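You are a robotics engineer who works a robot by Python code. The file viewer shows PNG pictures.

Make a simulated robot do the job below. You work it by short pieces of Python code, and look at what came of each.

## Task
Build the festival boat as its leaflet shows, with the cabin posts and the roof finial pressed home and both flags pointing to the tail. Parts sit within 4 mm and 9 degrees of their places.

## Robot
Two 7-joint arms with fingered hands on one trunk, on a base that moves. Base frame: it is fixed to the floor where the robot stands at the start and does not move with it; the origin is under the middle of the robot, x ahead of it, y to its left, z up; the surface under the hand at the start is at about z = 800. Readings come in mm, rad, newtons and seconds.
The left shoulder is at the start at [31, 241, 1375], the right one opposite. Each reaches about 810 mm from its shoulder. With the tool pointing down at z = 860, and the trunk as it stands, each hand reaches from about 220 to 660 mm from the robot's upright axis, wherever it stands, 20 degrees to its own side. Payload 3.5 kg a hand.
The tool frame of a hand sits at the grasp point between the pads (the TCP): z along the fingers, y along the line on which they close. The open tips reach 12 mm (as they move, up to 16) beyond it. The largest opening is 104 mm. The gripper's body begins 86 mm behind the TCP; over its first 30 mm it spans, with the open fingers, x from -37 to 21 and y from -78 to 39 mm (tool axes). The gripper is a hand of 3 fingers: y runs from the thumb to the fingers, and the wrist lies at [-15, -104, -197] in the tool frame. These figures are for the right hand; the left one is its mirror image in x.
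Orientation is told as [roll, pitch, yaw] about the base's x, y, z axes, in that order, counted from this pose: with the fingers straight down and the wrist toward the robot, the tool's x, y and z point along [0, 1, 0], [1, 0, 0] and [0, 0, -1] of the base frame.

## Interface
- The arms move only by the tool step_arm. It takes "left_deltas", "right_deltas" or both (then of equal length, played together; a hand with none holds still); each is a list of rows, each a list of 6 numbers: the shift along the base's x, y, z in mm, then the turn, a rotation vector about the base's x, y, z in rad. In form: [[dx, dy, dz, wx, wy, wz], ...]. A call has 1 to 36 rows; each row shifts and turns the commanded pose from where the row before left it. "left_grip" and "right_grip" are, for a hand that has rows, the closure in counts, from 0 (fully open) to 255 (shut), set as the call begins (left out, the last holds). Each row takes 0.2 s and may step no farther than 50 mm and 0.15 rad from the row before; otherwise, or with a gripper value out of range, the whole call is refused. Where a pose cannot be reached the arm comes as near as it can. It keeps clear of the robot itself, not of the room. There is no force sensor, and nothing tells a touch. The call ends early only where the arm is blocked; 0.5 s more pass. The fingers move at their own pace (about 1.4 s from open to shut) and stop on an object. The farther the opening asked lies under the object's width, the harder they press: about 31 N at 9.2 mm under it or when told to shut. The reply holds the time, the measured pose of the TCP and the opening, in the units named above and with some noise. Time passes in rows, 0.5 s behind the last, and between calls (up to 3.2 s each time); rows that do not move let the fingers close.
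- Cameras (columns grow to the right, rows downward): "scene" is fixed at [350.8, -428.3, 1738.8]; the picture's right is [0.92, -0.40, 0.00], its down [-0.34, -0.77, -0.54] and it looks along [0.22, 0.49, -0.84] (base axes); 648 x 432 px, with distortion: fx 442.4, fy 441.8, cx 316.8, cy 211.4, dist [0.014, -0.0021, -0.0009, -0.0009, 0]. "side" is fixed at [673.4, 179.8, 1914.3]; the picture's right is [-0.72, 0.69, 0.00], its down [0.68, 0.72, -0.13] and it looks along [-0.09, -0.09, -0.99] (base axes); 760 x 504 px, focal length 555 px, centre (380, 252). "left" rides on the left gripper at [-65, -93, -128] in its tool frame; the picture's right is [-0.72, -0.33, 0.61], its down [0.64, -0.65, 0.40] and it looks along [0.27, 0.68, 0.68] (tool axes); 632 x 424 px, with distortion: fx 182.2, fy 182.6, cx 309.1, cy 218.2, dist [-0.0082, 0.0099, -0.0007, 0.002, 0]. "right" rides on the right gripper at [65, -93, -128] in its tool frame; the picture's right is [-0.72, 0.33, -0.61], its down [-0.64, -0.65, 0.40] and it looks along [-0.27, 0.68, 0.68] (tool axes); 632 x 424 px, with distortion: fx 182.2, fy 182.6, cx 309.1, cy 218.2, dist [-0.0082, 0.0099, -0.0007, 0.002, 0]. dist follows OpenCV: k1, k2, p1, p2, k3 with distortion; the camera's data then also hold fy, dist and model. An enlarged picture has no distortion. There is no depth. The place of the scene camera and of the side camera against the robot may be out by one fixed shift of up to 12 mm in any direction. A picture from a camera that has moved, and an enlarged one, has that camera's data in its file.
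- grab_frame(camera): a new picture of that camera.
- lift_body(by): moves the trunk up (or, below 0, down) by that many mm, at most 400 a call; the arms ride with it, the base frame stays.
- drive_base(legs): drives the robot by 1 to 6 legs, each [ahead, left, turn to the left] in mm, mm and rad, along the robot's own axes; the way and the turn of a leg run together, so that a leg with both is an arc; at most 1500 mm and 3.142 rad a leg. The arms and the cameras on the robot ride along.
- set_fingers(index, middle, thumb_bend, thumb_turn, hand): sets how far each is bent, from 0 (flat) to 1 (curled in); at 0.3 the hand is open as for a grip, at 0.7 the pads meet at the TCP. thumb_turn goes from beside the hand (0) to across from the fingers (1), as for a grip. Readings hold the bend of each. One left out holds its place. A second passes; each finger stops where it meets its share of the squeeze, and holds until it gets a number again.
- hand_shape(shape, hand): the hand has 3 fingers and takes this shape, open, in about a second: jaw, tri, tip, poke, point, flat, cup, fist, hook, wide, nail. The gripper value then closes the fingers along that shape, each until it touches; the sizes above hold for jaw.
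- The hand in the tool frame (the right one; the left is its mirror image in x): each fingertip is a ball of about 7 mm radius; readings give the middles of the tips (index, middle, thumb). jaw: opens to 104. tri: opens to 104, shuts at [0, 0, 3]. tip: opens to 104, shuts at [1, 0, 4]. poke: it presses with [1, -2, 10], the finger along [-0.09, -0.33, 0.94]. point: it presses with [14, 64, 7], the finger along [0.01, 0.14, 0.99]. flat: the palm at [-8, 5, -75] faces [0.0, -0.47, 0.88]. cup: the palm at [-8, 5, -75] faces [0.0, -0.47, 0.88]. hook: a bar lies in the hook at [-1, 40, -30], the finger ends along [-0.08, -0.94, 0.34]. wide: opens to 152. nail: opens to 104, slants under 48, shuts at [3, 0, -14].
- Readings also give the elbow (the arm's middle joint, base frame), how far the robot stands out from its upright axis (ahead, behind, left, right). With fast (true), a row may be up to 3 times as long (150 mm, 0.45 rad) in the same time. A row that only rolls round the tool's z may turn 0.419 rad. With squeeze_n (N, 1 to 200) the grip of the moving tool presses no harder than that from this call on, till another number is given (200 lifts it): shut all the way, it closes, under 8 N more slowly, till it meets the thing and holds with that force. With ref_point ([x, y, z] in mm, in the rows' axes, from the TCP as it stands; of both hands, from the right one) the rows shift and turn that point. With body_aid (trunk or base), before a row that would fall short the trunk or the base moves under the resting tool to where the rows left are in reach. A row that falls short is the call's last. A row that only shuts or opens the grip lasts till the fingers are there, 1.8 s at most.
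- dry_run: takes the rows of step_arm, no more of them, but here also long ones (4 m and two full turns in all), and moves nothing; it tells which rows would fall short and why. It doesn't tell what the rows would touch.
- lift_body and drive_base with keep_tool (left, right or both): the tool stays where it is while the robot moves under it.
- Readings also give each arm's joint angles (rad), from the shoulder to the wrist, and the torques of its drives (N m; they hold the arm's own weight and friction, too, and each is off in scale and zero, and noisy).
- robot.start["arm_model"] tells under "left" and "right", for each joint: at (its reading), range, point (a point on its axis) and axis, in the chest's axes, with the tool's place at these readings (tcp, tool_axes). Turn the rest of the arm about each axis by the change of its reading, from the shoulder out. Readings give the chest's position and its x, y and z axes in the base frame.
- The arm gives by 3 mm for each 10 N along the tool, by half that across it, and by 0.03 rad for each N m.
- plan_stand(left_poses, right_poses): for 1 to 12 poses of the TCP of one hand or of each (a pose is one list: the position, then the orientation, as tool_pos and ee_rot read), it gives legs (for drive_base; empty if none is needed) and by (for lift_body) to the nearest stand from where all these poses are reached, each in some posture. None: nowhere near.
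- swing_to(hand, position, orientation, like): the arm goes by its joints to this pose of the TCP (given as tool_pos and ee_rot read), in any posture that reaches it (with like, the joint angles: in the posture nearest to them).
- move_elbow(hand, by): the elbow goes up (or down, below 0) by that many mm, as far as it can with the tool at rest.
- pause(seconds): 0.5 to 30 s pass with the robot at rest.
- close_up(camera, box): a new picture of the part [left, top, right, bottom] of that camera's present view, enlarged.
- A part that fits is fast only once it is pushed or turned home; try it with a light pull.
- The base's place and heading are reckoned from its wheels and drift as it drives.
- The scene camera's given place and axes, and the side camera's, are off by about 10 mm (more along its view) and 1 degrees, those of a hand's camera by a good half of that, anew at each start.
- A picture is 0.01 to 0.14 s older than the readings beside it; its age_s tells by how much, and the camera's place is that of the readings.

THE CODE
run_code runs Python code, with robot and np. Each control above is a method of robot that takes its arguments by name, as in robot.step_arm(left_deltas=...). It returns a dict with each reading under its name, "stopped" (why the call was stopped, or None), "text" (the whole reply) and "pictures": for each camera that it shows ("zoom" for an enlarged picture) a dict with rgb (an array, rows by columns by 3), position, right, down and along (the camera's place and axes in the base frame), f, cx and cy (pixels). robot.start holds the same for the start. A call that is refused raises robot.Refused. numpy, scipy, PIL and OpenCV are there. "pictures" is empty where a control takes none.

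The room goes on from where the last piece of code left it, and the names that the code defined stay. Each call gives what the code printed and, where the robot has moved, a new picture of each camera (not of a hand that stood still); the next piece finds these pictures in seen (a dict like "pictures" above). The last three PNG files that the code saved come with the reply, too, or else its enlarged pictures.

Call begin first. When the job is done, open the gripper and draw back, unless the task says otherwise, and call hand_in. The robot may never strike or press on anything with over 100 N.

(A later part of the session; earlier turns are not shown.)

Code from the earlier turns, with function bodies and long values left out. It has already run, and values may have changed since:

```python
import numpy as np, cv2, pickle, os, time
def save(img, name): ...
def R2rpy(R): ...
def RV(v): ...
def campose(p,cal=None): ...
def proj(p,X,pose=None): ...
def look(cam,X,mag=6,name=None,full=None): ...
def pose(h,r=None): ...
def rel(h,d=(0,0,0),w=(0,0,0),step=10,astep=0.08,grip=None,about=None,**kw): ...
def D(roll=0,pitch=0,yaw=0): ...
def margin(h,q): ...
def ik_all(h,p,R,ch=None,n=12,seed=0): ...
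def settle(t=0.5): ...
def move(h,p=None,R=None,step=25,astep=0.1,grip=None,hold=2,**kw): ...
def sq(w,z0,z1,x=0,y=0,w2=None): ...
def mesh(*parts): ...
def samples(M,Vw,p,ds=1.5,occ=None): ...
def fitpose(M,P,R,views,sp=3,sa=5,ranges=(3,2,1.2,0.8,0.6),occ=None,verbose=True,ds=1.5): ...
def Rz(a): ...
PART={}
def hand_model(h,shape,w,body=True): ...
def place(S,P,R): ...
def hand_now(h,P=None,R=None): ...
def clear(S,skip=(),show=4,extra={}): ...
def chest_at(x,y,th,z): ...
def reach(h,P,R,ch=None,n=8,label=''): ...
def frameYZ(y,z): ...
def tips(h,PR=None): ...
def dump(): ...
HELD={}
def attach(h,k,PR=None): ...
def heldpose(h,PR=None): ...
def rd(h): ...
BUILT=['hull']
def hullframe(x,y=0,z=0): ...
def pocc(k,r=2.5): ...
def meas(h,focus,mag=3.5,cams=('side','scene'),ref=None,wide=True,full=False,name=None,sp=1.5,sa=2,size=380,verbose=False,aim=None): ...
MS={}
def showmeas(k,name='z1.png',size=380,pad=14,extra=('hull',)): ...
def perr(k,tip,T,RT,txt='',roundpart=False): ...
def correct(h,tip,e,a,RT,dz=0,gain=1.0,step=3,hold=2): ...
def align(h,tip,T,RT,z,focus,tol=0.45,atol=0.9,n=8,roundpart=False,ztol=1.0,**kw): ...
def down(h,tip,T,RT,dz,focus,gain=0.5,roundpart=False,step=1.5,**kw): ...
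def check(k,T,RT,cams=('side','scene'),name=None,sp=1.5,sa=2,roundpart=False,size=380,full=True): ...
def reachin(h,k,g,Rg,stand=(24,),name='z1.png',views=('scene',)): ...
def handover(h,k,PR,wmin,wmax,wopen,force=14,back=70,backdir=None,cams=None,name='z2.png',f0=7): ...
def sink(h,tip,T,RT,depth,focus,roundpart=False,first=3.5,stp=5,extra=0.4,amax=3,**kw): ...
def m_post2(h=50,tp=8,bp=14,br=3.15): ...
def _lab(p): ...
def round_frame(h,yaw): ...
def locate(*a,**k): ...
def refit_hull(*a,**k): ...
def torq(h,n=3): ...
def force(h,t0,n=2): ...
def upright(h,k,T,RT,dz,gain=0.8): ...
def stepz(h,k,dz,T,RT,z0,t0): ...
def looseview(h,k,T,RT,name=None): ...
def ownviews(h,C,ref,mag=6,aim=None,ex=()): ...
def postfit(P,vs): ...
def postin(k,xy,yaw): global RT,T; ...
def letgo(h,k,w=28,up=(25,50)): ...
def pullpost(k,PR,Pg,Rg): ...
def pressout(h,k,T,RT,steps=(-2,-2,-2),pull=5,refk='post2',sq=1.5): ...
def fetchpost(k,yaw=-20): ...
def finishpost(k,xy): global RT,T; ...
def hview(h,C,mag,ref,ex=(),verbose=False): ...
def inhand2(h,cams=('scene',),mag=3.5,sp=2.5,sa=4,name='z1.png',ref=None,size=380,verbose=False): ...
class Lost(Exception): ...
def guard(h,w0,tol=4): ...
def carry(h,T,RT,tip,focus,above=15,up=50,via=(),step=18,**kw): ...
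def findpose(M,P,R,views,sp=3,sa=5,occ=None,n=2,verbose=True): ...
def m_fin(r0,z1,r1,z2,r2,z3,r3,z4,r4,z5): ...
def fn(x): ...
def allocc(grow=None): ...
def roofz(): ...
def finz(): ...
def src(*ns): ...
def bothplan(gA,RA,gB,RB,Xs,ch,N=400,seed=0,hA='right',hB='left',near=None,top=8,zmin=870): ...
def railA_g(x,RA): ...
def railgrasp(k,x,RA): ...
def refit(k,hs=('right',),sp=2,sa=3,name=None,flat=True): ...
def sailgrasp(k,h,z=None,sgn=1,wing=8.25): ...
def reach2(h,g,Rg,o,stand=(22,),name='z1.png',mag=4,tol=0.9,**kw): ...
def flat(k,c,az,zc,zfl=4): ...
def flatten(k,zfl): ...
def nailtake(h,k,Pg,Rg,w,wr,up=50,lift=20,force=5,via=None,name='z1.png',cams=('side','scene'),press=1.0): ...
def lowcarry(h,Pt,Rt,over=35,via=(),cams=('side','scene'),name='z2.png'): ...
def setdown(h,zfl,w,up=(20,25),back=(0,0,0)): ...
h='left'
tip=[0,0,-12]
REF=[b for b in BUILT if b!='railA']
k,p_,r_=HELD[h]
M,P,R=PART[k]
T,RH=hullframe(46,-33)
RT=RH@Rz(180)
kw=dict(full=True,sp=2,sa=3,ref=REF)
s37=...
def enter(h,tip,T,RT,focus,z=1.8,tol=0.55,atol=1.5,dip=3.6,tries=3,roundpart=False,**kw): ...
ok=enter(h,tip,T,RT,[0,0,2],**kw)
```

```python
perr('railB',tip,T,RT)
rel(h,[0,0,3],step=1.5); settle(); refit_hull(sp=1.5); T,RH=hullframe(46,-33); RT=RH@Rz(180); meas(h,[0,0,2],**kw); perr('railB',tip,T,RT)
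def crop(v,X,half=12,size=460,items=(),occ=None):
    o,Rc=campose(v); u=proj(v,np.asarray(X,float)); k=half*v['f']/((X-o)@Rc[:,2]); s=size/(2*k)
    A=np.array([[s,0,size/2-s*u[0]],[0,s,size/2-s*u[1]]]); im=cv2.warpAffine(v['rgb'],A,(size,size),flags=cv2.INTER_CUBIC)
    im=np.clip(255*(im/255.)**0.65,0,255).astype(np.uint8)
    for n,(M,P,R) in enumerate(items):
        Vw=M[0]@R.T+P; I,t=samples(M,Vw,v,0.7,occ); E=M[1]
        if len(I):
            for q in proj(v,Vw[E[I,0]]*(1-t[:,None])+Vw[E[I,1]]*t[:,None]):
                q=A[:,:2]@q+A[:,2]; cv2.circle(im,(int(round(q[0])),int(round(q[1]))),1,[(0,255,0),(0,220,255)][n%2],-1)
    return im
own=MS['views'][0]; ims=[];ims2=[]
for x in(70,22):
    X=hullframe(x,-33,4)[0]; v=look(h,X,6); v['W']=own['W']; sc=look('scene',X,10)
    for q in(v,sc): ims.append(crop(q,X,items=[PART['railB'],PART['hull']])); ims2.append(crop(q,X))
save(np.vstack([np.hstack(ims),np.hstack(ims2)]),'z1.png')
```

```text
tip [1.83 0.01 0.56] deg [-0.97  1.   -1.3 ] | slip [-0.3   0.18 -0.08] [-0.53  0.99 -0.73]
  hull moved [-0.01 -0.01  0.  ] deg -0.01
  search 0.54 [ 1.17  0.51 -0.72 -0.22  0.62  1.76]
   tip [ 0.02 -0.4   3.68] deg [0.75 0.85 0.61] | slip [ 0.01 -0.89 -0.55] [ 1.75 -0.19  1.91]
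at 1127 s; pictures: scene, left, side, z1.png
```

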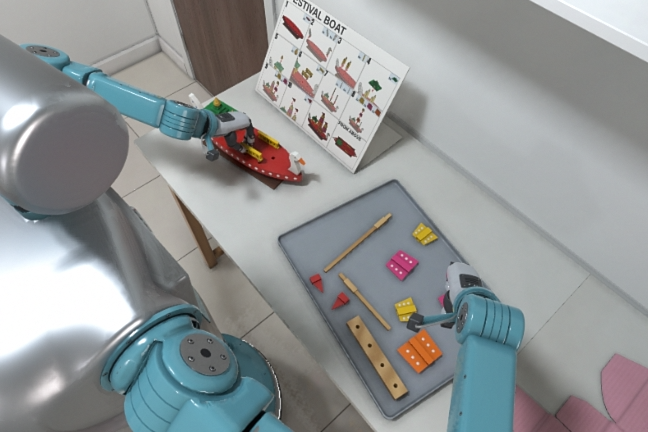

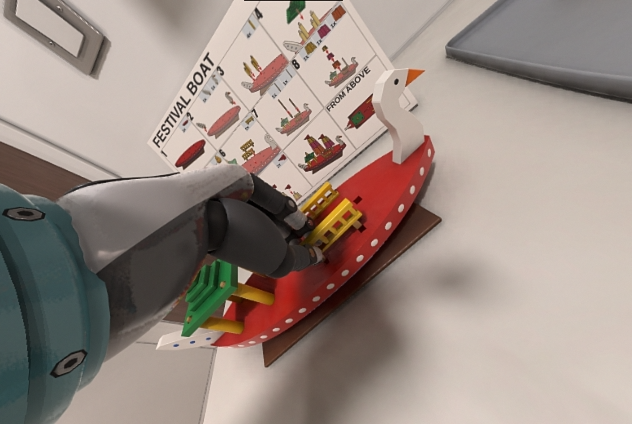

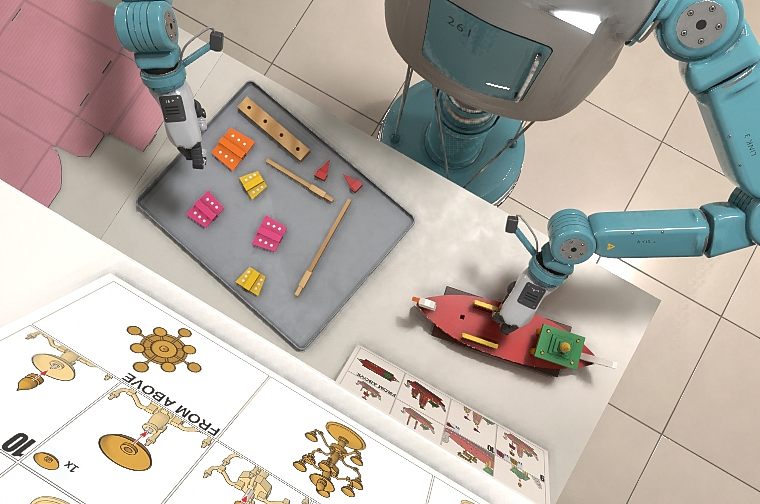

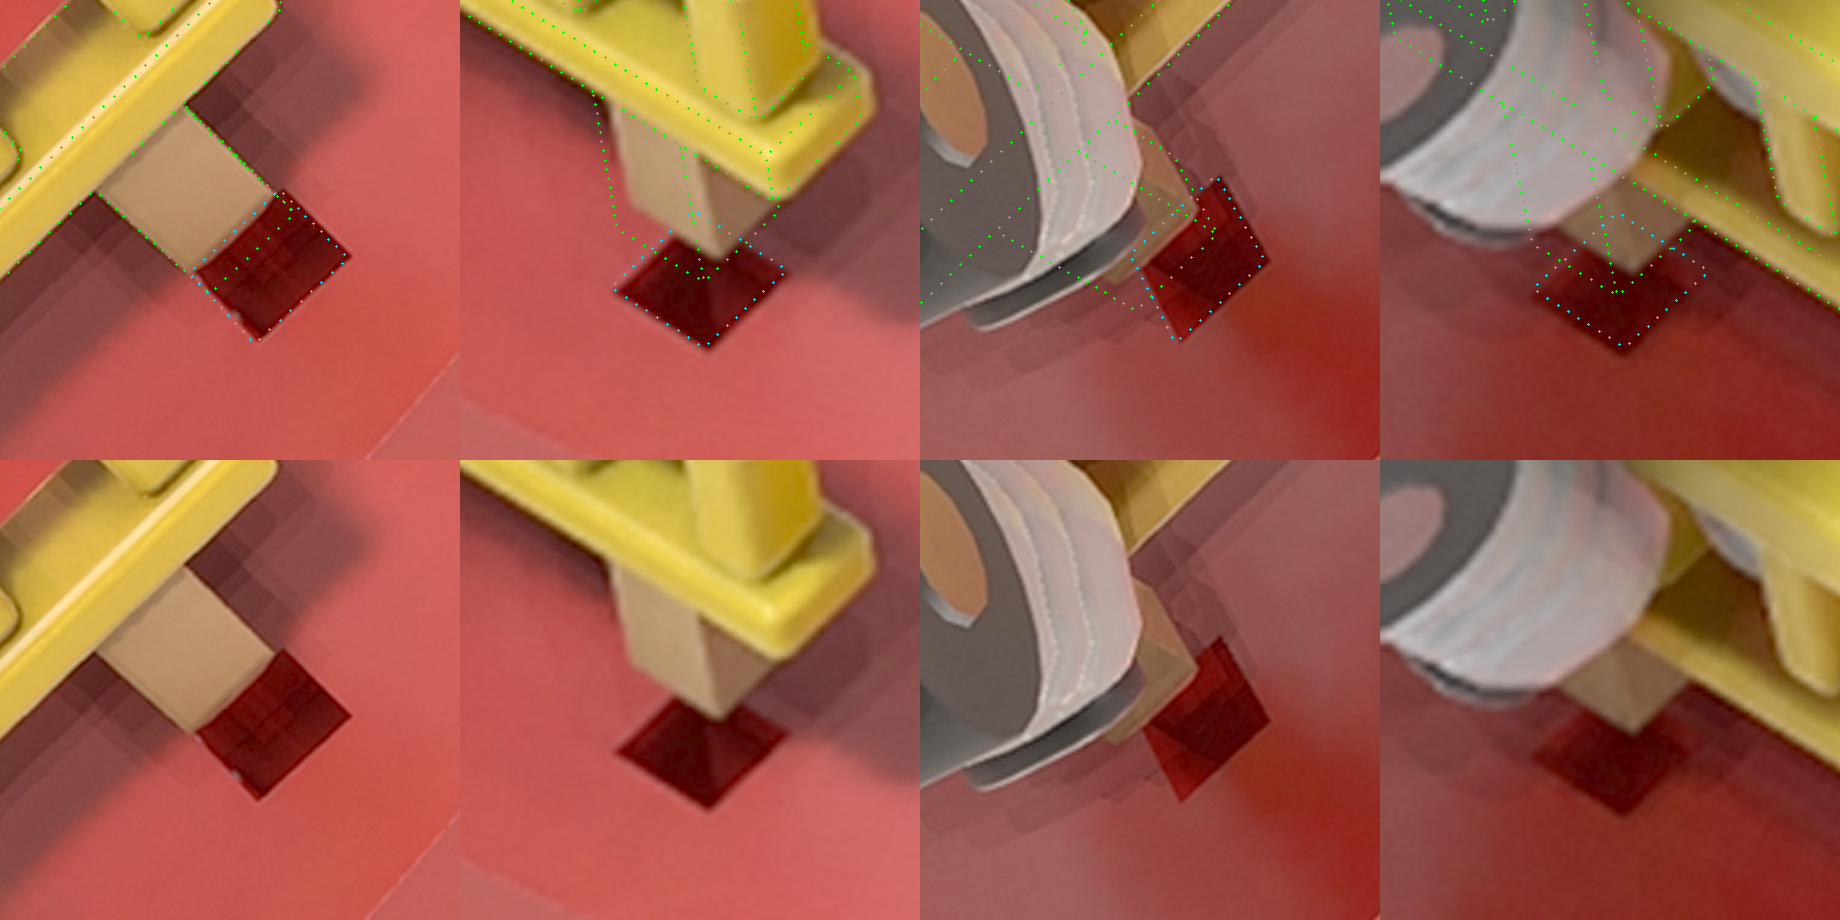

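```python
s38='''
def pegfit(h,Mp,k,Mh,X,mag=5,cams=('scene',),name=None,sp=1.0,sa=(0.05,0.05,1),half=12,at=()):
    "offset of the held part's sharp features Mp, with each picture tied to the near holes Mh"
    M,P,R=PART[k]; own=look(h,X,mag); own['W']=MS['views'][0]['W']; vs=[own]+[dict(look(c,X,6)) for c in cams]; oc=allocc(0)
    P2,R2=fitpose(Mp,P,R,vs,sp,sa,(1.5,1,0.6,0.4),oc,verbose=True,ds=0.5)
    if name: save(np.hstack([crop(v,x,half,items=[(Mp,P2,R2),PART['hull']]) for x in at for v in vs]),name)
    return P2,R2
'''
open('tb38.py','w').write(s38); exec(s38)
for pl in(10.3,10.8):
    Mp=mesh(sq(5.9,-pl,-2.5,-24),sq(5.9,-pl,-2.5,24))
    P2,R2=pegfit(h,Mp,'railB',None,hullframe(46,-33,4)[0],name='z1.png',at=[hullframe(x,-33,4)[0] for x in(70,22)])
    for x in(-24,24): print(pl,x,RT.T@(P2+R2@[x,0,-12]-T)-[x,0,0])
print(PART['railB'][0][0][-16:])
```

```text
fit left 103/163, scene 51/183
  moved [ 0.4   0.14 -0.11  0.    0.   -0.08] sd [0.35 0.27 0.52 0.05 0.05 0.59]
10.3 -24 [-0.04 -1.04  3.93]
10.3 24 [-0.05 -0.6   3.22]
  fit left 103/168, scene 92/189
  moved [ 0.59  0.23 -0.07 -0.   -0.    0.14] sd [0.32 0.27 0.43 0.05 0.05 0.68]
10.8 -24 [-0.05 -1.35  3.97]
10.8 24 [-0.06 -0.72  3.26]
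[[-26.98  -2.98 -11.85]
 [-21.02  -2.98 -11.85]
 [-21.02  -2.98   0.  ]
 [-26.98  -2.98   0.  ]
 [-26.98   2.98 -11.85]
 [-21.02   2.98 -11.85]
 [-21.02   2.98   0.  ]
 [-26.98   2.98   0.  ]
 [ 21.02  -2.98 -11.85]
 [ 26.98  -2.98 -11.85]
 [ 26.98  -2.98   0.  ]
 [ 21.02  -2.98   0.  ]
 [ 21.02   2.98 -11.85]
 [ 26.98   2.98 -11.85]
 [ 26.98   2.98   0.  ]
 [ 21.02   2.98   0.  ]]
at 1127 s; pictures: z1.png
```

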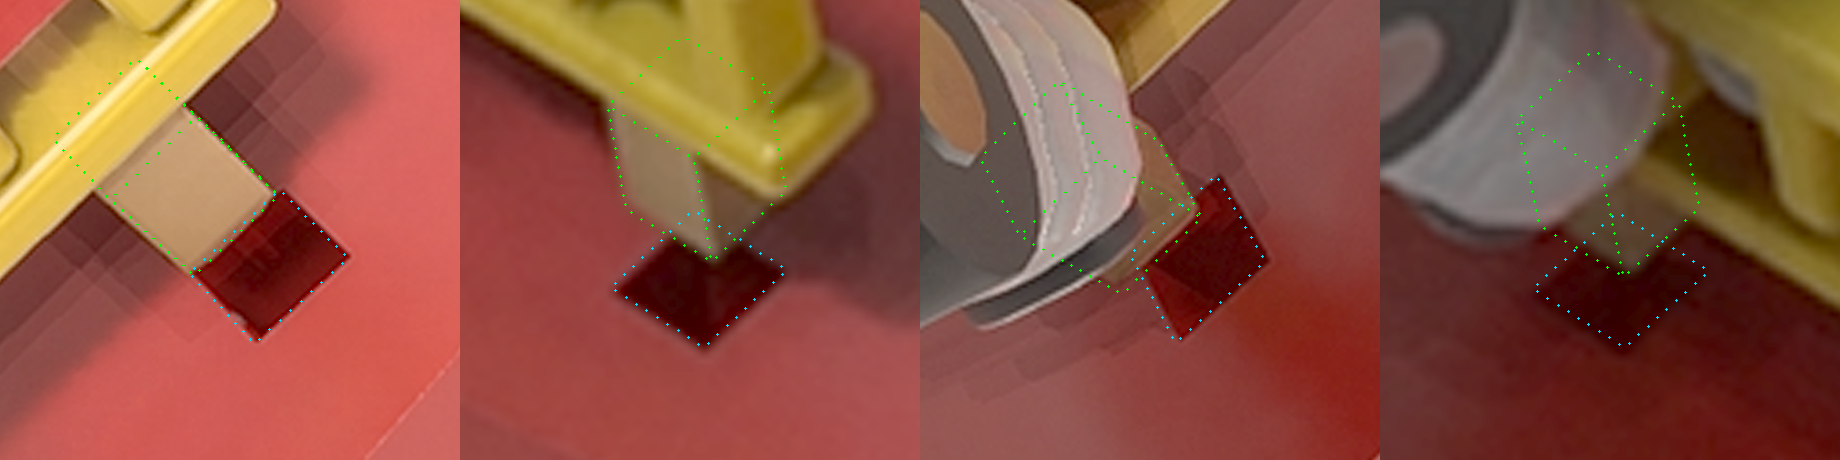

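```python
T2=T+RT@[0,0.9,0]
ok=enter(h,tip,T2,RT,[0,0,2],z=2.2,tol=0.5,atol=1.6,tries=2,**kw); print(ok); showmeas('railB','z1.png',size=480); rd(h)
```

```text
0 tip [ 0.02 -1.3   3.68] deg [0.75 0.85 0.61] | slip [ 0.01 -0.89 -0.55] [ 1.75 -0.19  1.91]
  search 0.53 [-0.21 -0.33  0.11  1.02 -1.41  0.4 ]
  1 tip [ 0.58 -1.34  3.02] deg [-2.19  1.04  0.45] | slip [-0.08 -0.04  0.31] [-2.92  0.1  -0.28]
  search 0.52 [-0.17  0.07  0.61  0.04  0.81  1.54]
  2 tip [ 0.04 -1.63  2.16] deg [-1.63 -0.37  1.11] | slip [ 0.41 -0.76  0.19] [-1.84 -0.4   1.07]
  search 0.55 [ 0.42  0.18 -0.46 -0.92  2.25  1.09]
  3 tip [-0.17  0.98  2.08] deg [2.58 0.13 0.49] | slip [ 0.12 -0.23 -0.35] [2.59 0.02 0.63]
  search 0.56 [-0.27  0.13 -0.26 -0.58 -0.18 -1.21]
  4 tip [0.26 1.56 2.08] deg [ 1.3   0.31 -1.01] | slip [ 0.21  0.71 -0.16] [ 1.09  0.3  -1.06]
  search 0.55 [ 0.28  0.14 -0.07  0.4  -0.27  0.17]
  5 tip [0.43 0.13 1.86] deg [ 1.66  0.34 -1.24] | slip [ 0.06 -0.03  0.03] [ 0.44  0.03 -0.1 ]
  search 0.56 [ 0.3   0.19 -0.24  0.57 -0.75 -0.12]
  6 tip [-0.34 -0.5   2.56] deg [-1.82 -0.31 -0.01] | slip [ 0.03 -0.32 -0.06] [-1.67 -0.18  0.  ]
  search 0.55 [-0.03 -0.12  0.05 -0.39  0.2   0.37]
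  7 tip [0.38 0.99 1.97] deg [1.35 0.33 0.11] | slip [-0.    0.42 -0.02] [1.33 0.13 0.02]
  search 0.56 [ 0.24  0.04 -0.02 -0.09  0.1   0.37]
  8 tip [0.38 0.94 1.97] deg [1.67 0.33 0.04] | slip [-0.   -0.11 -0.03] [ 0.3  -0.01 -0.02]
  not aligned
False
  left w 1.8 [[-8.5, 6.0, 3.1], [8.5, 6.3, 3.3], [-0.6, -7.7, 1.3]]
at 1134 s; pictures: scene, side, z1.png
```

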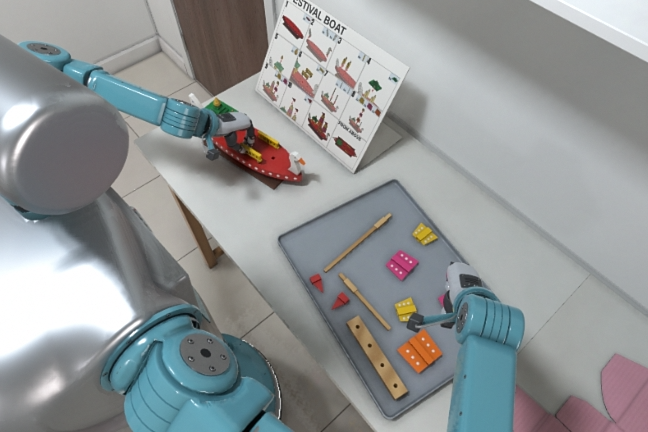

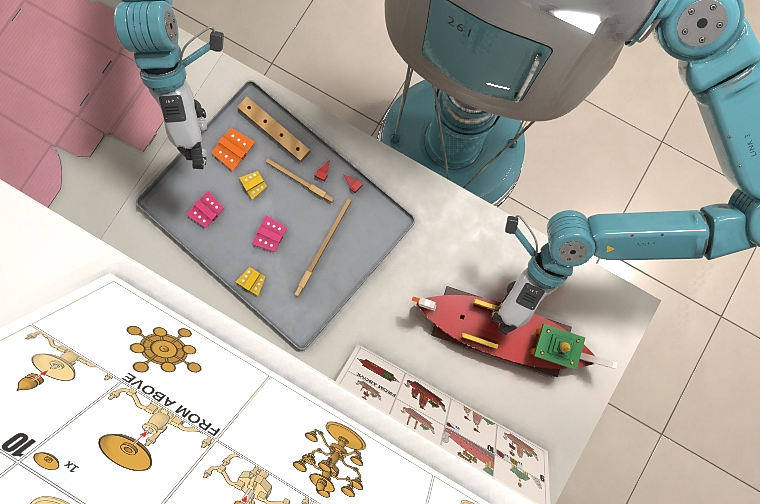

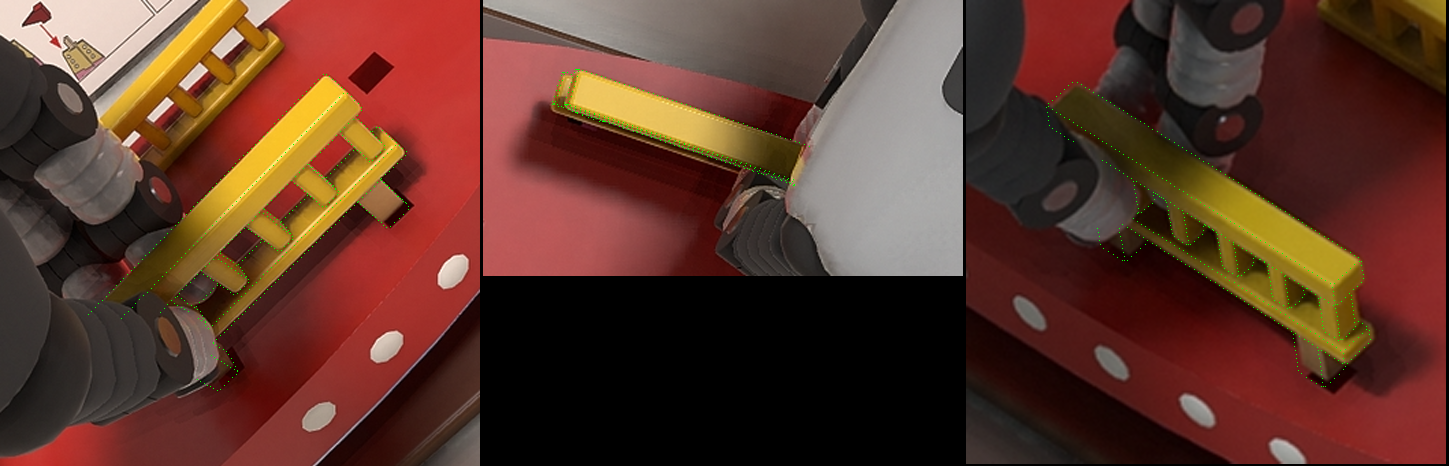

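```python
Mp=mesh(sq(5.9,-10.8,-3.5,-24),sq(5.9,-10.8,-3.5,24))
M,P,R=PART['railB']; C=P+R@[0,0,2]; Q=RV(RT@np.radians([-1.5,0,0])); PART['railB']=[M,C+Q@(P-C),Q@R]; attach(h,'railB',MS['PR']); FIX=[x.copy() if hasattr(x,'copy') else x for x in HELD[h]]
def mpeg(txt='',name=None):
    HELD[h]=list(FIX); meas(h,[0,0,2],ref=REF,sp=1.0,sa=0.05); k='railB'; Pw=PART[k][1].copy()
    P2,R2=pegfit(h,Mp,k,None,hullframe(46,-33,4)[0],name=name,at=[hullframe(x,-33,4)[0] for x in(70,22)]); PART[k]=[PART[k][0],P2,R2]
    E=np.array([RT.T@(P2+R2@[x,0,-12]-T)-[x,0,0] for x in(-24,24)]); print(txt,'pegs',E[0],E[1],'whole-peg',RT.T@(Pw-P2),'tool z',RT.T@(MS['PR'][0]-T)); return E.mean(0)-[0,0.25,0],E
for i in range(7):
    e,E=mpeg(i,'z1.png')
    if np.abs(e[:2]).max()<0.45 and e[2]>0.8 and abs(E[0,1]-E[1,1])<0.8: break
    yaw=np.degrees((E[1,1]-E[0,1])/48); correct(h,tip,e,np.array([0,0,yaw*(abs(yaw)>0.8)]),RT,dz=(2.2-e[2])*(abs(2.2-e[2])>0.8),gain=0.8)
```

```text
fit left 110/156, scene 93/176
  moved [ 0.52  0.16 -0.06 -0.   -0.   -0.15] sd [0.23 0.25 0.39 0.05 0.05 0.44]
0 pegs [0.25 0.83 2.15] [0.25 0.74 1.87] whole-peg [0.1  0.53 0.06] tool z [21.27 -0.53 26.34]
  fit left 110/150, scene 95/161
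  moved [ 0.43  0.14  0.01  0.    0.   -0.16] sd [0.23 0.24 0.38 0.05 0.05 0.45]
1 pegs [-0.21 -0.37  2.15] [-0.21 -0.39  1.94] whole-peg [ 0.08  0.44 -0.01] tool z [20.73 -1.64 26.41]
  fit left 112/157, scene 93/181
  moved [ 0.43  0.18 -0.    0.    0.   -0.12] sd [0.23 0.25 0.38 0.05 0.05 0.45]
2 pegs [-0.4  0.5  2.2] [-0.4   0.5   2.01] whole-peg [0.04 0.46 0.  ] tool z [20.52 -0.85 26.4 ]
at 1136 s; pictures: scene, side, z1.png
```

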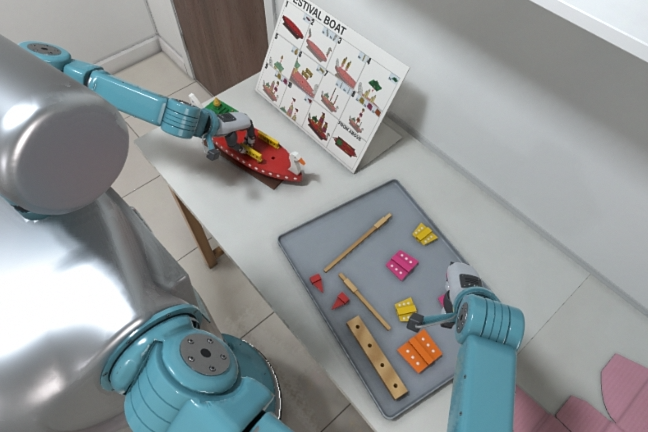

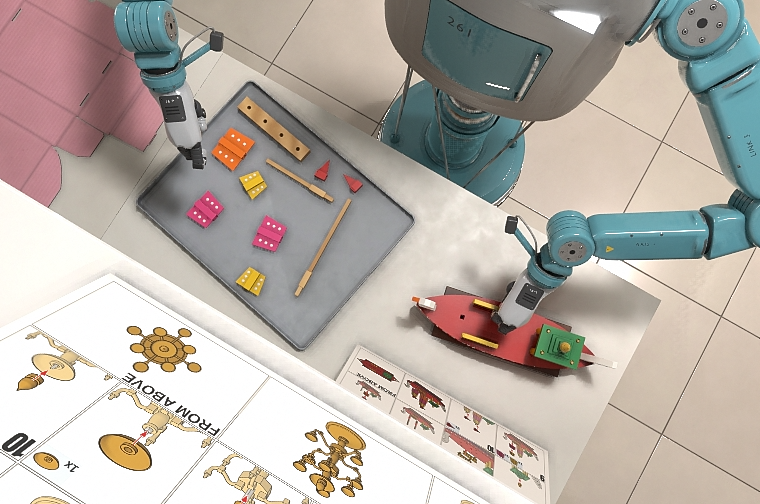

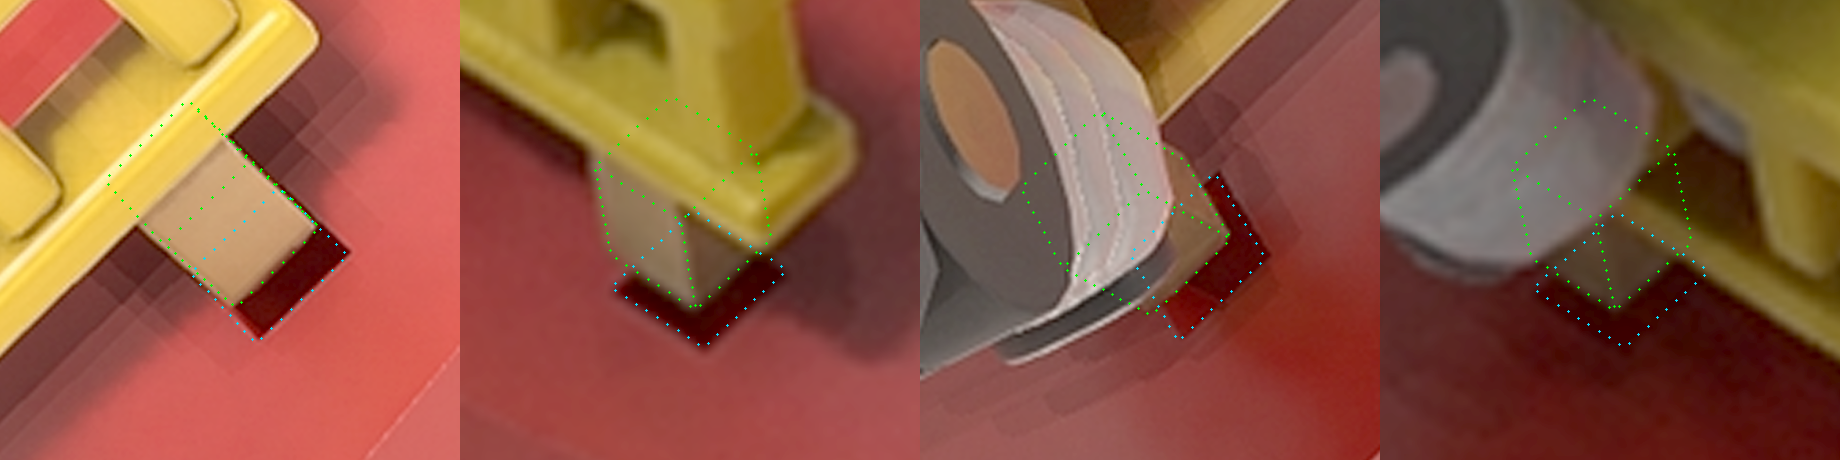

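```python
rel(h,RT@[0.2,-0.1,-5],step=1.2); settle(); e,E=mpeg('dip','z1.png'); rd(h)
```

```text
fit left 77/143, scene 61/155
  moved [ 0.49  0.28  0.33 -0.   -0.    0.23] sd [0.27 0.25 0.51 0.05 0.05 0.55]
dip pegs [ 0.44 -0.09 -3.38] [ 0.44  0.19 -3.51] whole-peg [-0.02  0.56 -0.33] tool z [21.29 -1.59 20.27]
  left w 1.8 [[-8.5, 6.0, 3.1], [8.5, 6.3, 3.3], [-0.6, -7.7, 1.3]]
at 1137 s; pictures: scene, left, side, z1.png
```

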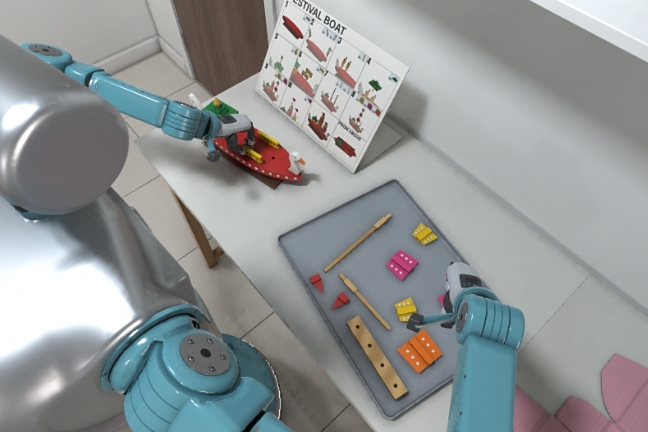

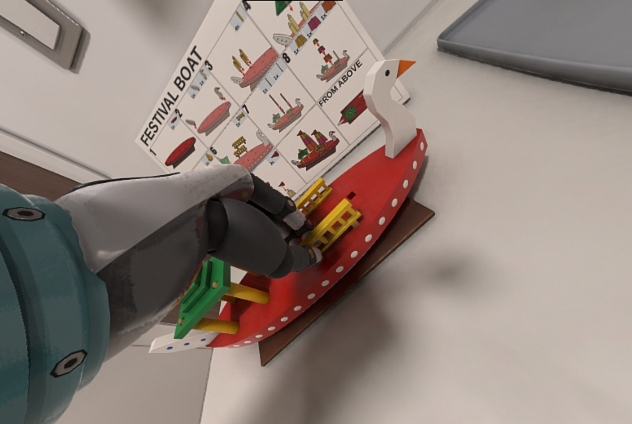

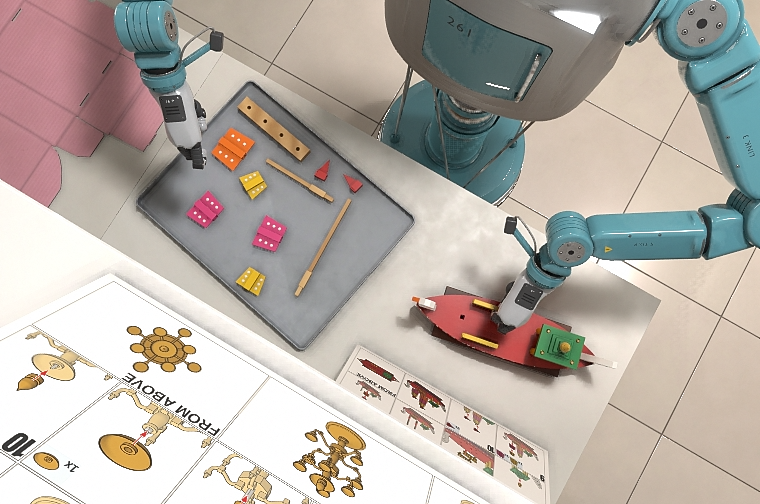

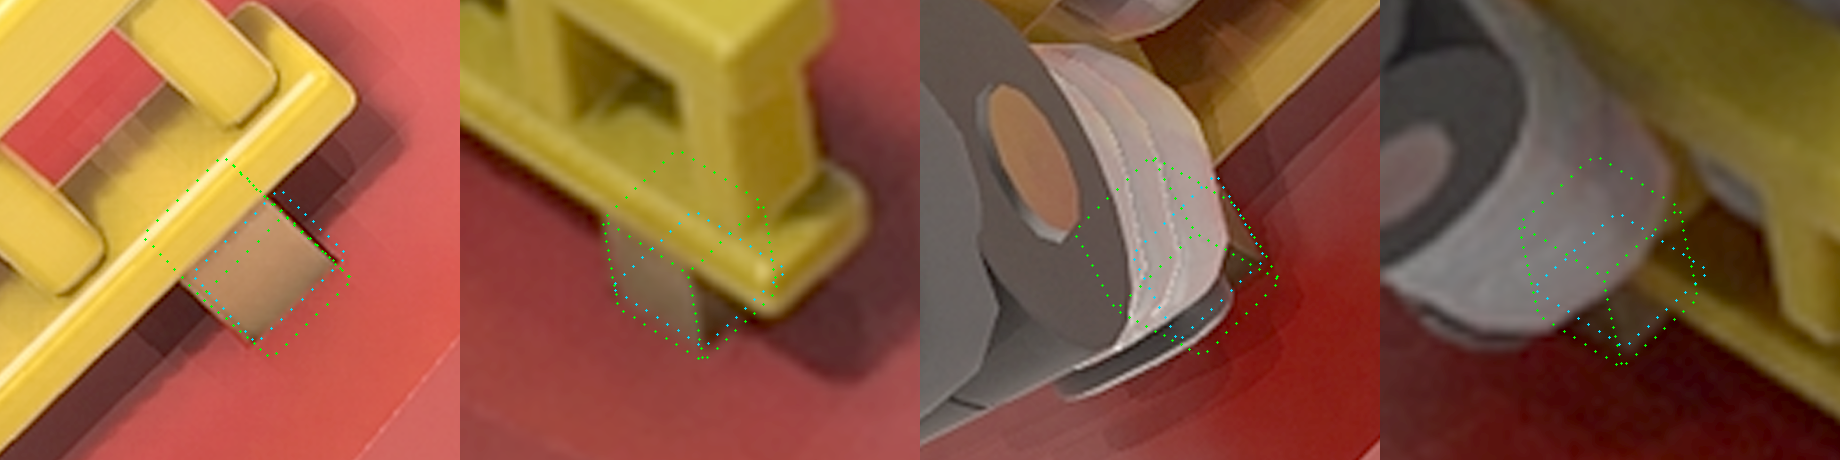

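```python
for dz in(4,3.4):
    rel(h,RT@[-0.15,0,-dz],step=1.2); settle(); HELD[h]=list(FIX); meas(h,[0,0,2],ref=REF,full=True,sp=1.5,sa=1); perr('railB',tip,T,RT); print('tool',RT.T@(MS['PR'][0]-T))
showmeas('railB','z1.png')
letgo(h,'railB',w=26); move('left',[450,300,1050],D(0,0,28)); settle()
PART['railB']=[PART['railB'][0],*hullframe(46,-33)]; check('railB',*hullframe(46,-33),cams=('side','scene','left'),name='z2.png')
ims=[crop(look(c,hullframe(46)[0],6 if c!='left' else 4),hullframe(46,0,5)[0],60,600) for c in('scene','left','side')]; save(np.hstack(ims),'z3.png')
```

```text
search 0.53 [-0.34 -0.39  0.57 -0.01 -0.09  0.32]
   tip [ 0.31 -0.37 -6.33] deg [-0.57  0.59  0.16] | slip [-0.06  0.09  0.48] [-0.68  0.24 -0.07]
tool [21.33 -2.24 17.55]
  search 0.58 [ 0.12 -0.   -0.04  0.08  0.99 -0.14]
   tip [ -0.25   1.11 -10.08] deg [ 1.98 -0.56 -0.12] | slip [ 0.11  0.27 -0.15] [ 1.8  -0.8  -0.22]
tool [20.33 -1.53 14.45]
  hull moved [-0.01 -0.08  0.  ] deg 0.00
move off by [ 0.08  2.31 -2.04] deg 0.4
  fit side 235/394, scene 303/577, left 394/563
  moved [ 0.   -0.    0.1   0.12  0.04 -0.  ] sd [0.07 0.1  0.19 0.43 0.37 0.19]
  railB origin tip [ 0.59 -0.85  1.35] deg [-1.98  0.46  0.08] | slip
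at 1147 s; pictures: scene, left, side, z1.png, z2.png, z3.png
```

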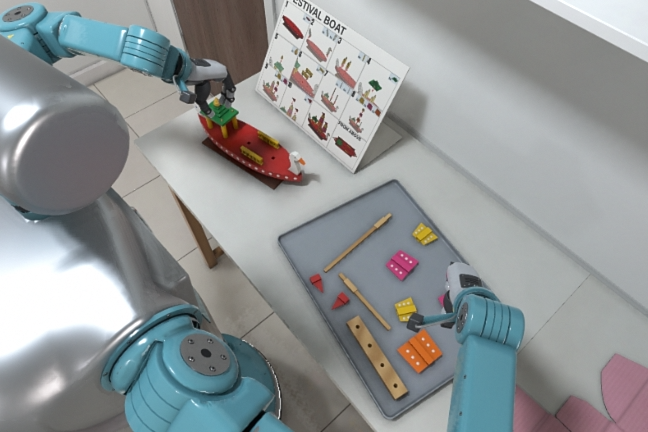

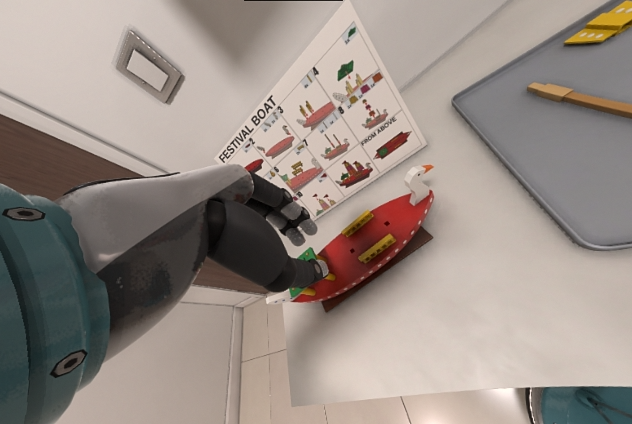

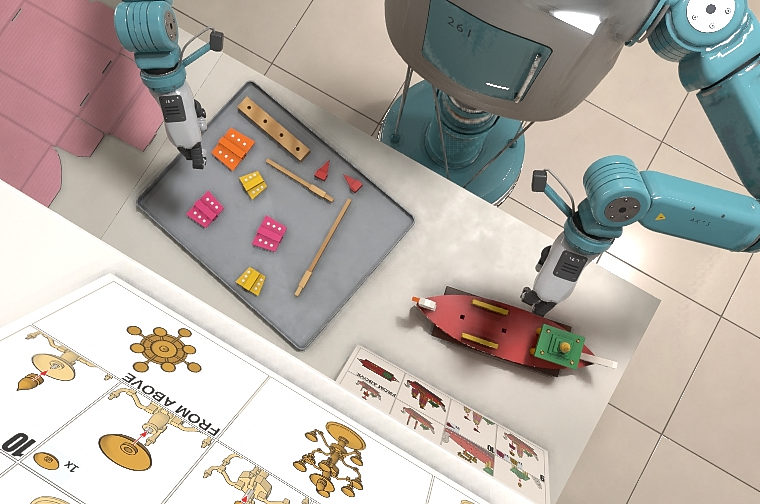

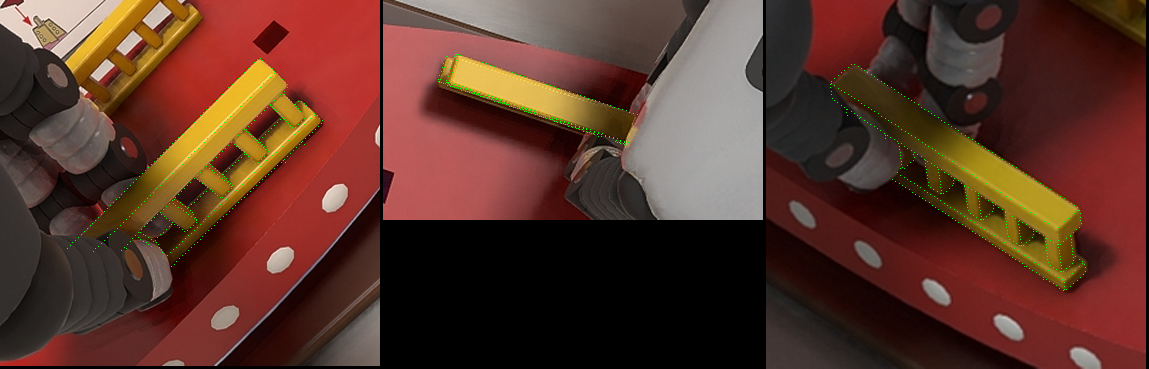

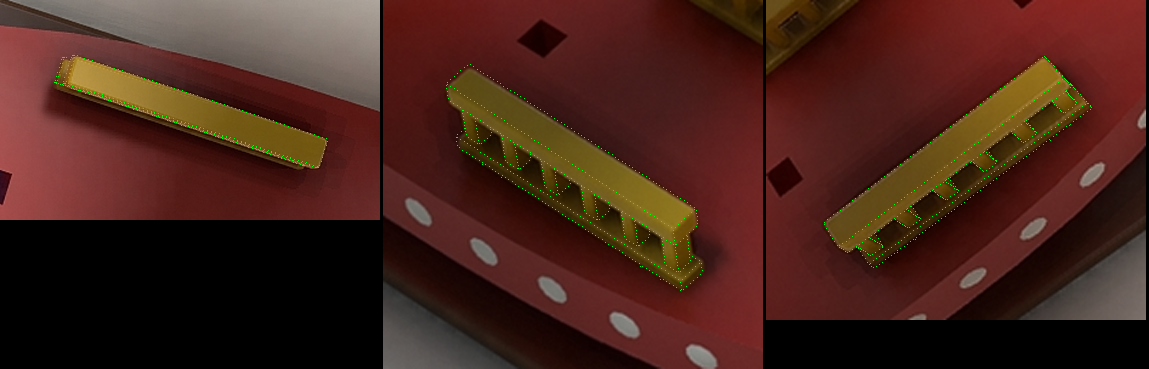

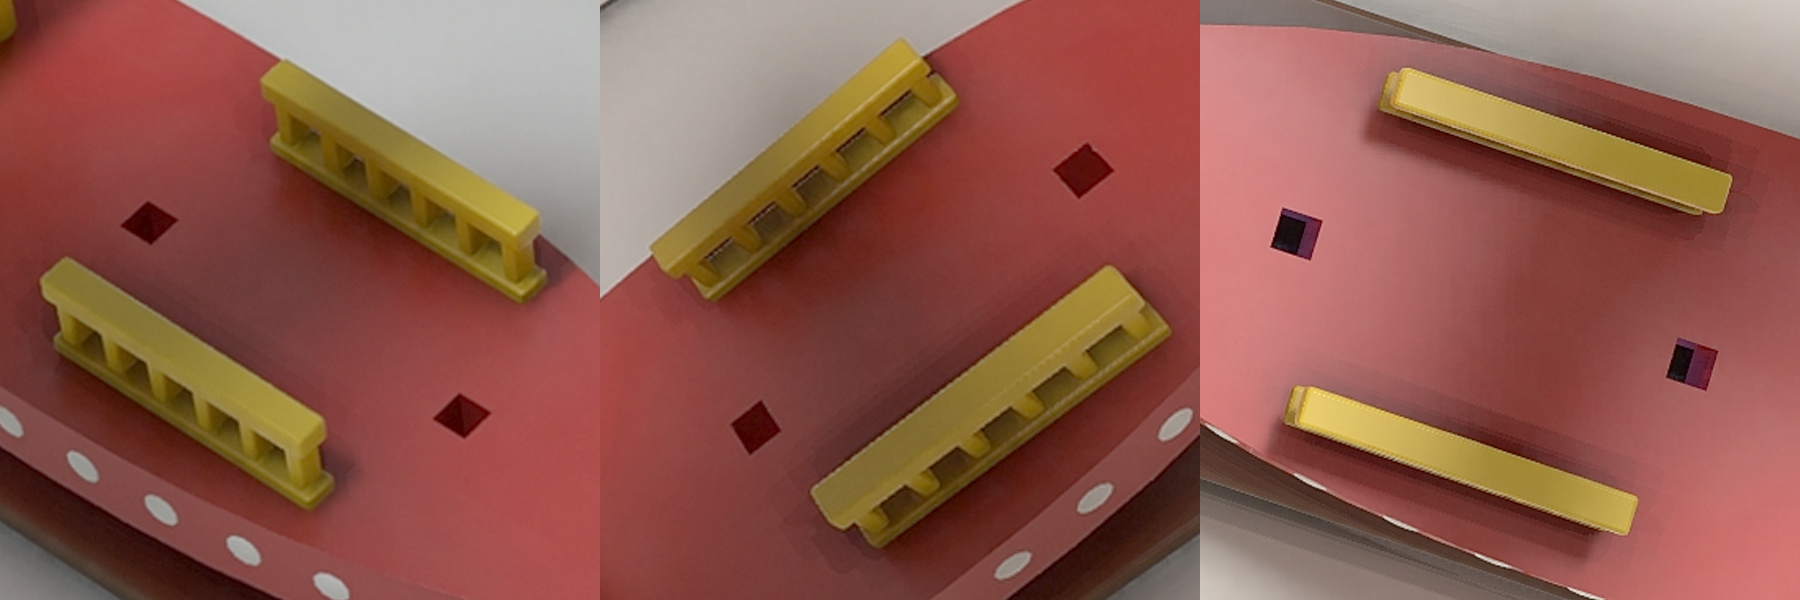

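```python
for k,y in(('railA',33),('railB',-33)): PART[k]=[PART[k][0],*hullframe(46,y)]
BUILT.append('railB'); dump()
rows=[]
for c in('scene','left'):
    v=look(c,hullframe(46)[0],6) if c=='scene' else hview('left',hullframe(46)[0],5,REF)
    rows.append(np.hstack([crop(v,hullframe(x,y,10)[0],18,470,items=[PART['railA'],PART['railB']]) for y in(33,-33) for x in(20,72)]))
save(np.vstack(rows),'z1.png')
```

```text
at 1147 s; pictures: z1.png
```

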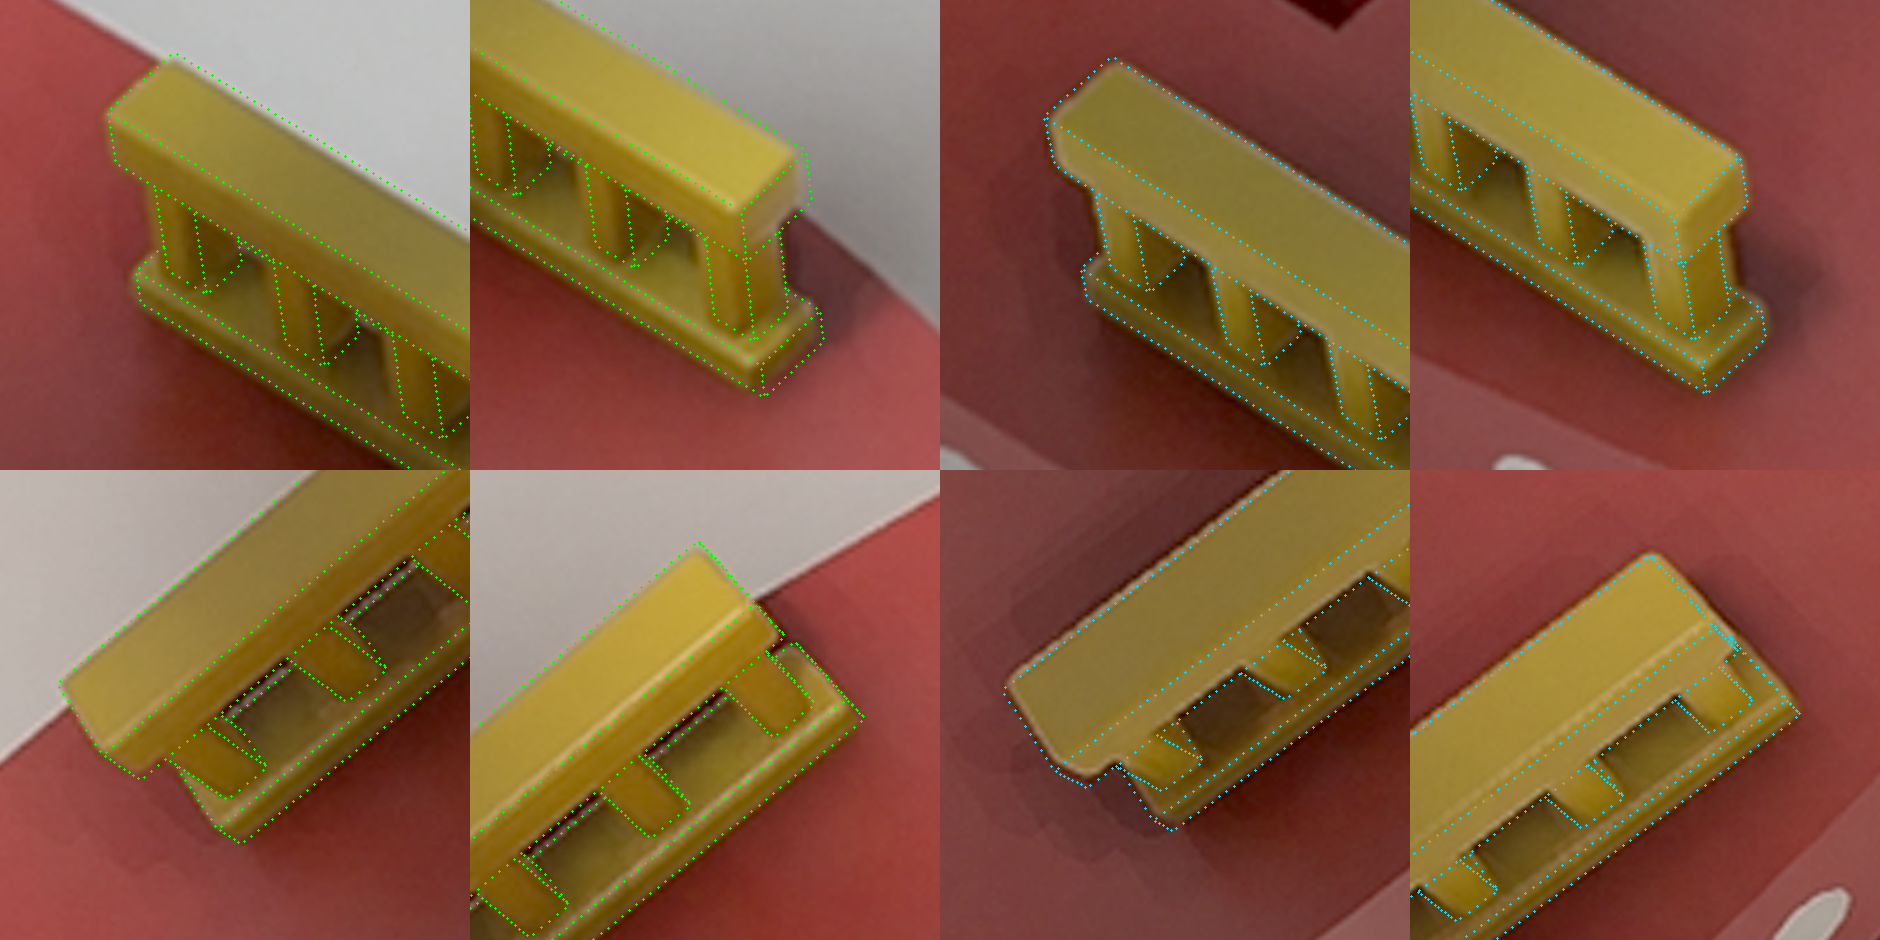

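```python
RH=hullframe(0)[1]; RL=frameYZ(-RH[:,0],RH[:,1]); print(RL,np.degrees(R2rpy(RL)))
def best(h,P,R,ch,q0=None,n=4):
    qs=ik_all(h,np.asarray(P,float),R,ch,n); return (margin(h,qs[0]),qs[0]) if qs else (-1,None)
for st in[(125,-67,19,1236),(147,-120,-11,1236),(100,-100,5,1236),(100,-100,5,1300),(60,-100,0,1236),(130,-150,10,1236)]:
    ch=chest_at(*st); out=[]
    for x,z in((5,55),(5,240),(88,55),(88,180)):
        m,q=best('left',hullframe(x,0,z)[0],RL,ch); out.append('%.2f'%m)
    out.append('|')
    for P,yaw in(((570,30,805),-20),((570,30,805),-60),((685,3,816),-71.7),((591,-136,816),14.5),((700,-100,805),-30)):
        m,q=best('left',P,D(0,0,yaw),ch); out.append('%.2f'%m)
    print(st,out)
for x,z in((5,55),(5,240),(88,55),(88,180)):
    qs=reach('left',hullframe(x,0,z)[0],RL,n=10); print([np.round(q,2) for q in qs or []])
```

```text
[[-0.   -0.47  0.88]
 [-0.    0.88  0.47]
 [-1.   -0.   -0.  ]] [-89.99   0.   117.93]
(125, -67, 19, 1236) ['0.42', '0.38', '0.32', '0.34', '|', '0.63', '0.63', '-1.00', '-1.00', '-1.00']
(147, -120, -11, 1236) ['0.45', '-1.00', '0.44', '0.18', '|', '0.37', '0.53', '1.07', '0.36', '0.95']
(100, -100, 5, 1236) ['0.48', '0.25', '0.41', '0.41', '|', '0.78', '1.00', '0.40', '0.29', '0.31']
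(100, -100, 5, 1300) ['0.44', '0.46', '0.38', '0.41', '|', '0.89', '0.87', '-1.00', '0.18', '-1.00']
(60, -100, 0, 1236) ['0.46', '0.32', '0.41', '0.42', '|', '0.86', '1.04', '-1.00', '0.34', '0.25']
(130, -150, 10, 1236) ['0.48', '0.25', '0.45', '0.47', '|', '0.72', '0.96', '0.55', '0.39', '0.43']
 left marg 0.42 [ 0.03  0.02 -0.37  1.61  1.55  1.17  0.05] elbow [109. 178. 931.] n 2
[array([ 0.03,  0.02, -0.37,  1.61,  1.55,  1.17,  0.05]), array([ 0.48,  0.48, -1.18,  1.61, -0.96, -1.82, -2.9 ])]
 left marg 0.35 [ 0.16  0.04 -0.41  2.16  1.84  1.31 -0.66] elbow [146. 193. 934.] n 2
[array([ 0.16,  0.04, -0.41,  2.16,  1.84,  1.31, -0.66]), array([ 0.15,  0.01, -0.39,  2.17, -1.32, -1.28,  2.47])]
 left marg 0.35 [ 0.17 -0.06 -0.59  1.42  1.55  1.38  0.06] elbow [158. 164. 936.] n 2
[array([ 0.17, -0.06, -0.59,  1.42,  1.55,  1.38,  0.06]), array([ 0.52,  0.23, -1.18,  1.42, -1.05, -1.85, -2.96])]
 left marg 0.34 [ 0.2  -0.06 -0.6   1.84  1.64  1.41 -0.39] elbow [166. 166. 937.] n 2
[array([ 0.2 , -0.06, -0.6 ,  1.84,  1.64,  1.41, -0.39]), array([ 0.21, -0.05, -0.61,  1.84, -1.49, -1.42,  2.75])]
at 1147 s; pictures: none, as the robot has not moved
```

```python
print('roof in hull',RH.T@(PART['roof'][1]-hullframe(0)[0]),PART['roof'][0][0].min(0),PART['roof'][0][0].max(0))
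RLd=frameYZ(RH[:,0],RH[:,1])
for nm,Rx in(('cam up',RL),('cam down',RLd)):
  for x,zs in((5,(45,60,80,95,105,115)),(88,(45,55,70))):
    for z in zs:
        res=[]
        for w,dep in((4,-11),(18,-11),(10,-6),(24,-6)):
            P=hullframe(x,0,z)[0]-Rx@[-2.5,-1,dep]; o=clear(place(hand_model('left','nail',w),P,Rx),show=0); res.append('%s %.1f'%o[0])
        print(nm,x,z,res)
```

```text
roof in hull [-85.38  -0.36  51.87] [-39. -30.   0.] [39.   30.   34.99]
cam up 5 45 ['roof -6.6', 'roof -8.2', 'roof -7.2', 'roof -7.6']
cam up 5 60 ['roof -4.6', 'roof -5.5', 'roof -5.0', 'roof -5.8']
cam up 5 80 ['roof 12.3', 'roof 12.3', 'roof 12.8', 'roof 12.8']
cam up 5 95 ['roof 18.7', 'roof 18.7', 'roof 19.3', 'roof 19.3']
cam up 5 105 ['roof 25.9', 'roof 25.9', 'roof 26.5', 'roof 26.5']
cam up 5 115 ['roof 34.2', 'roof 34.2', 'roof 34.7', 'roof 34.7']
cam up 88 45 ['railB -3.6', 'railB -3.6', 'railB -3.1', 'railB -3.1']
cam up 88 55 ['railB 6.4', 'railB 6.4', 'railB 6.7', 'railB 6.7']
cam up 88 70 ['head 20.9', 'head 15.2', 'head 20.1', 'head 13.5']
cam down 5 45 ['roof 3.2', 'roof 0.2', 'roof 3.5', 'roof -0.3']
cam down 5 60 ['roof 2.6', 'roof -0.6', 'roof 2.9', 'roof -1.1']
cam down 5 80 ['roof 15.0', 'roof 13.7', 'roof 15.4', 'roof 13.7']
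cam down 5 95 ['roof 28.6', 'roof 27.9', 'roof 29.0', 'roof 28.0']
cam down 5 105 ['roof 38.2', 'roof 37.6', 'roof 38.5', 'fin 37.5']
cam down 5 115 ['fin 47.6', 'fin 42.7', 'fin 47.1', 'fin 41.1']
cam down 88 45 ['table 3.7', 'table 3.7', 'table 3.7', 'table 3.7']
cam down 88 55 ['head 13.0', 'head 10.1', 'table 13.7', 'head 11.9']
cam down 88 70 ['head 14.4', 'head 11.6', 'head 17.0', 'head 13.6']
at 1147 s; pictures: none, as the robot has not moved
```

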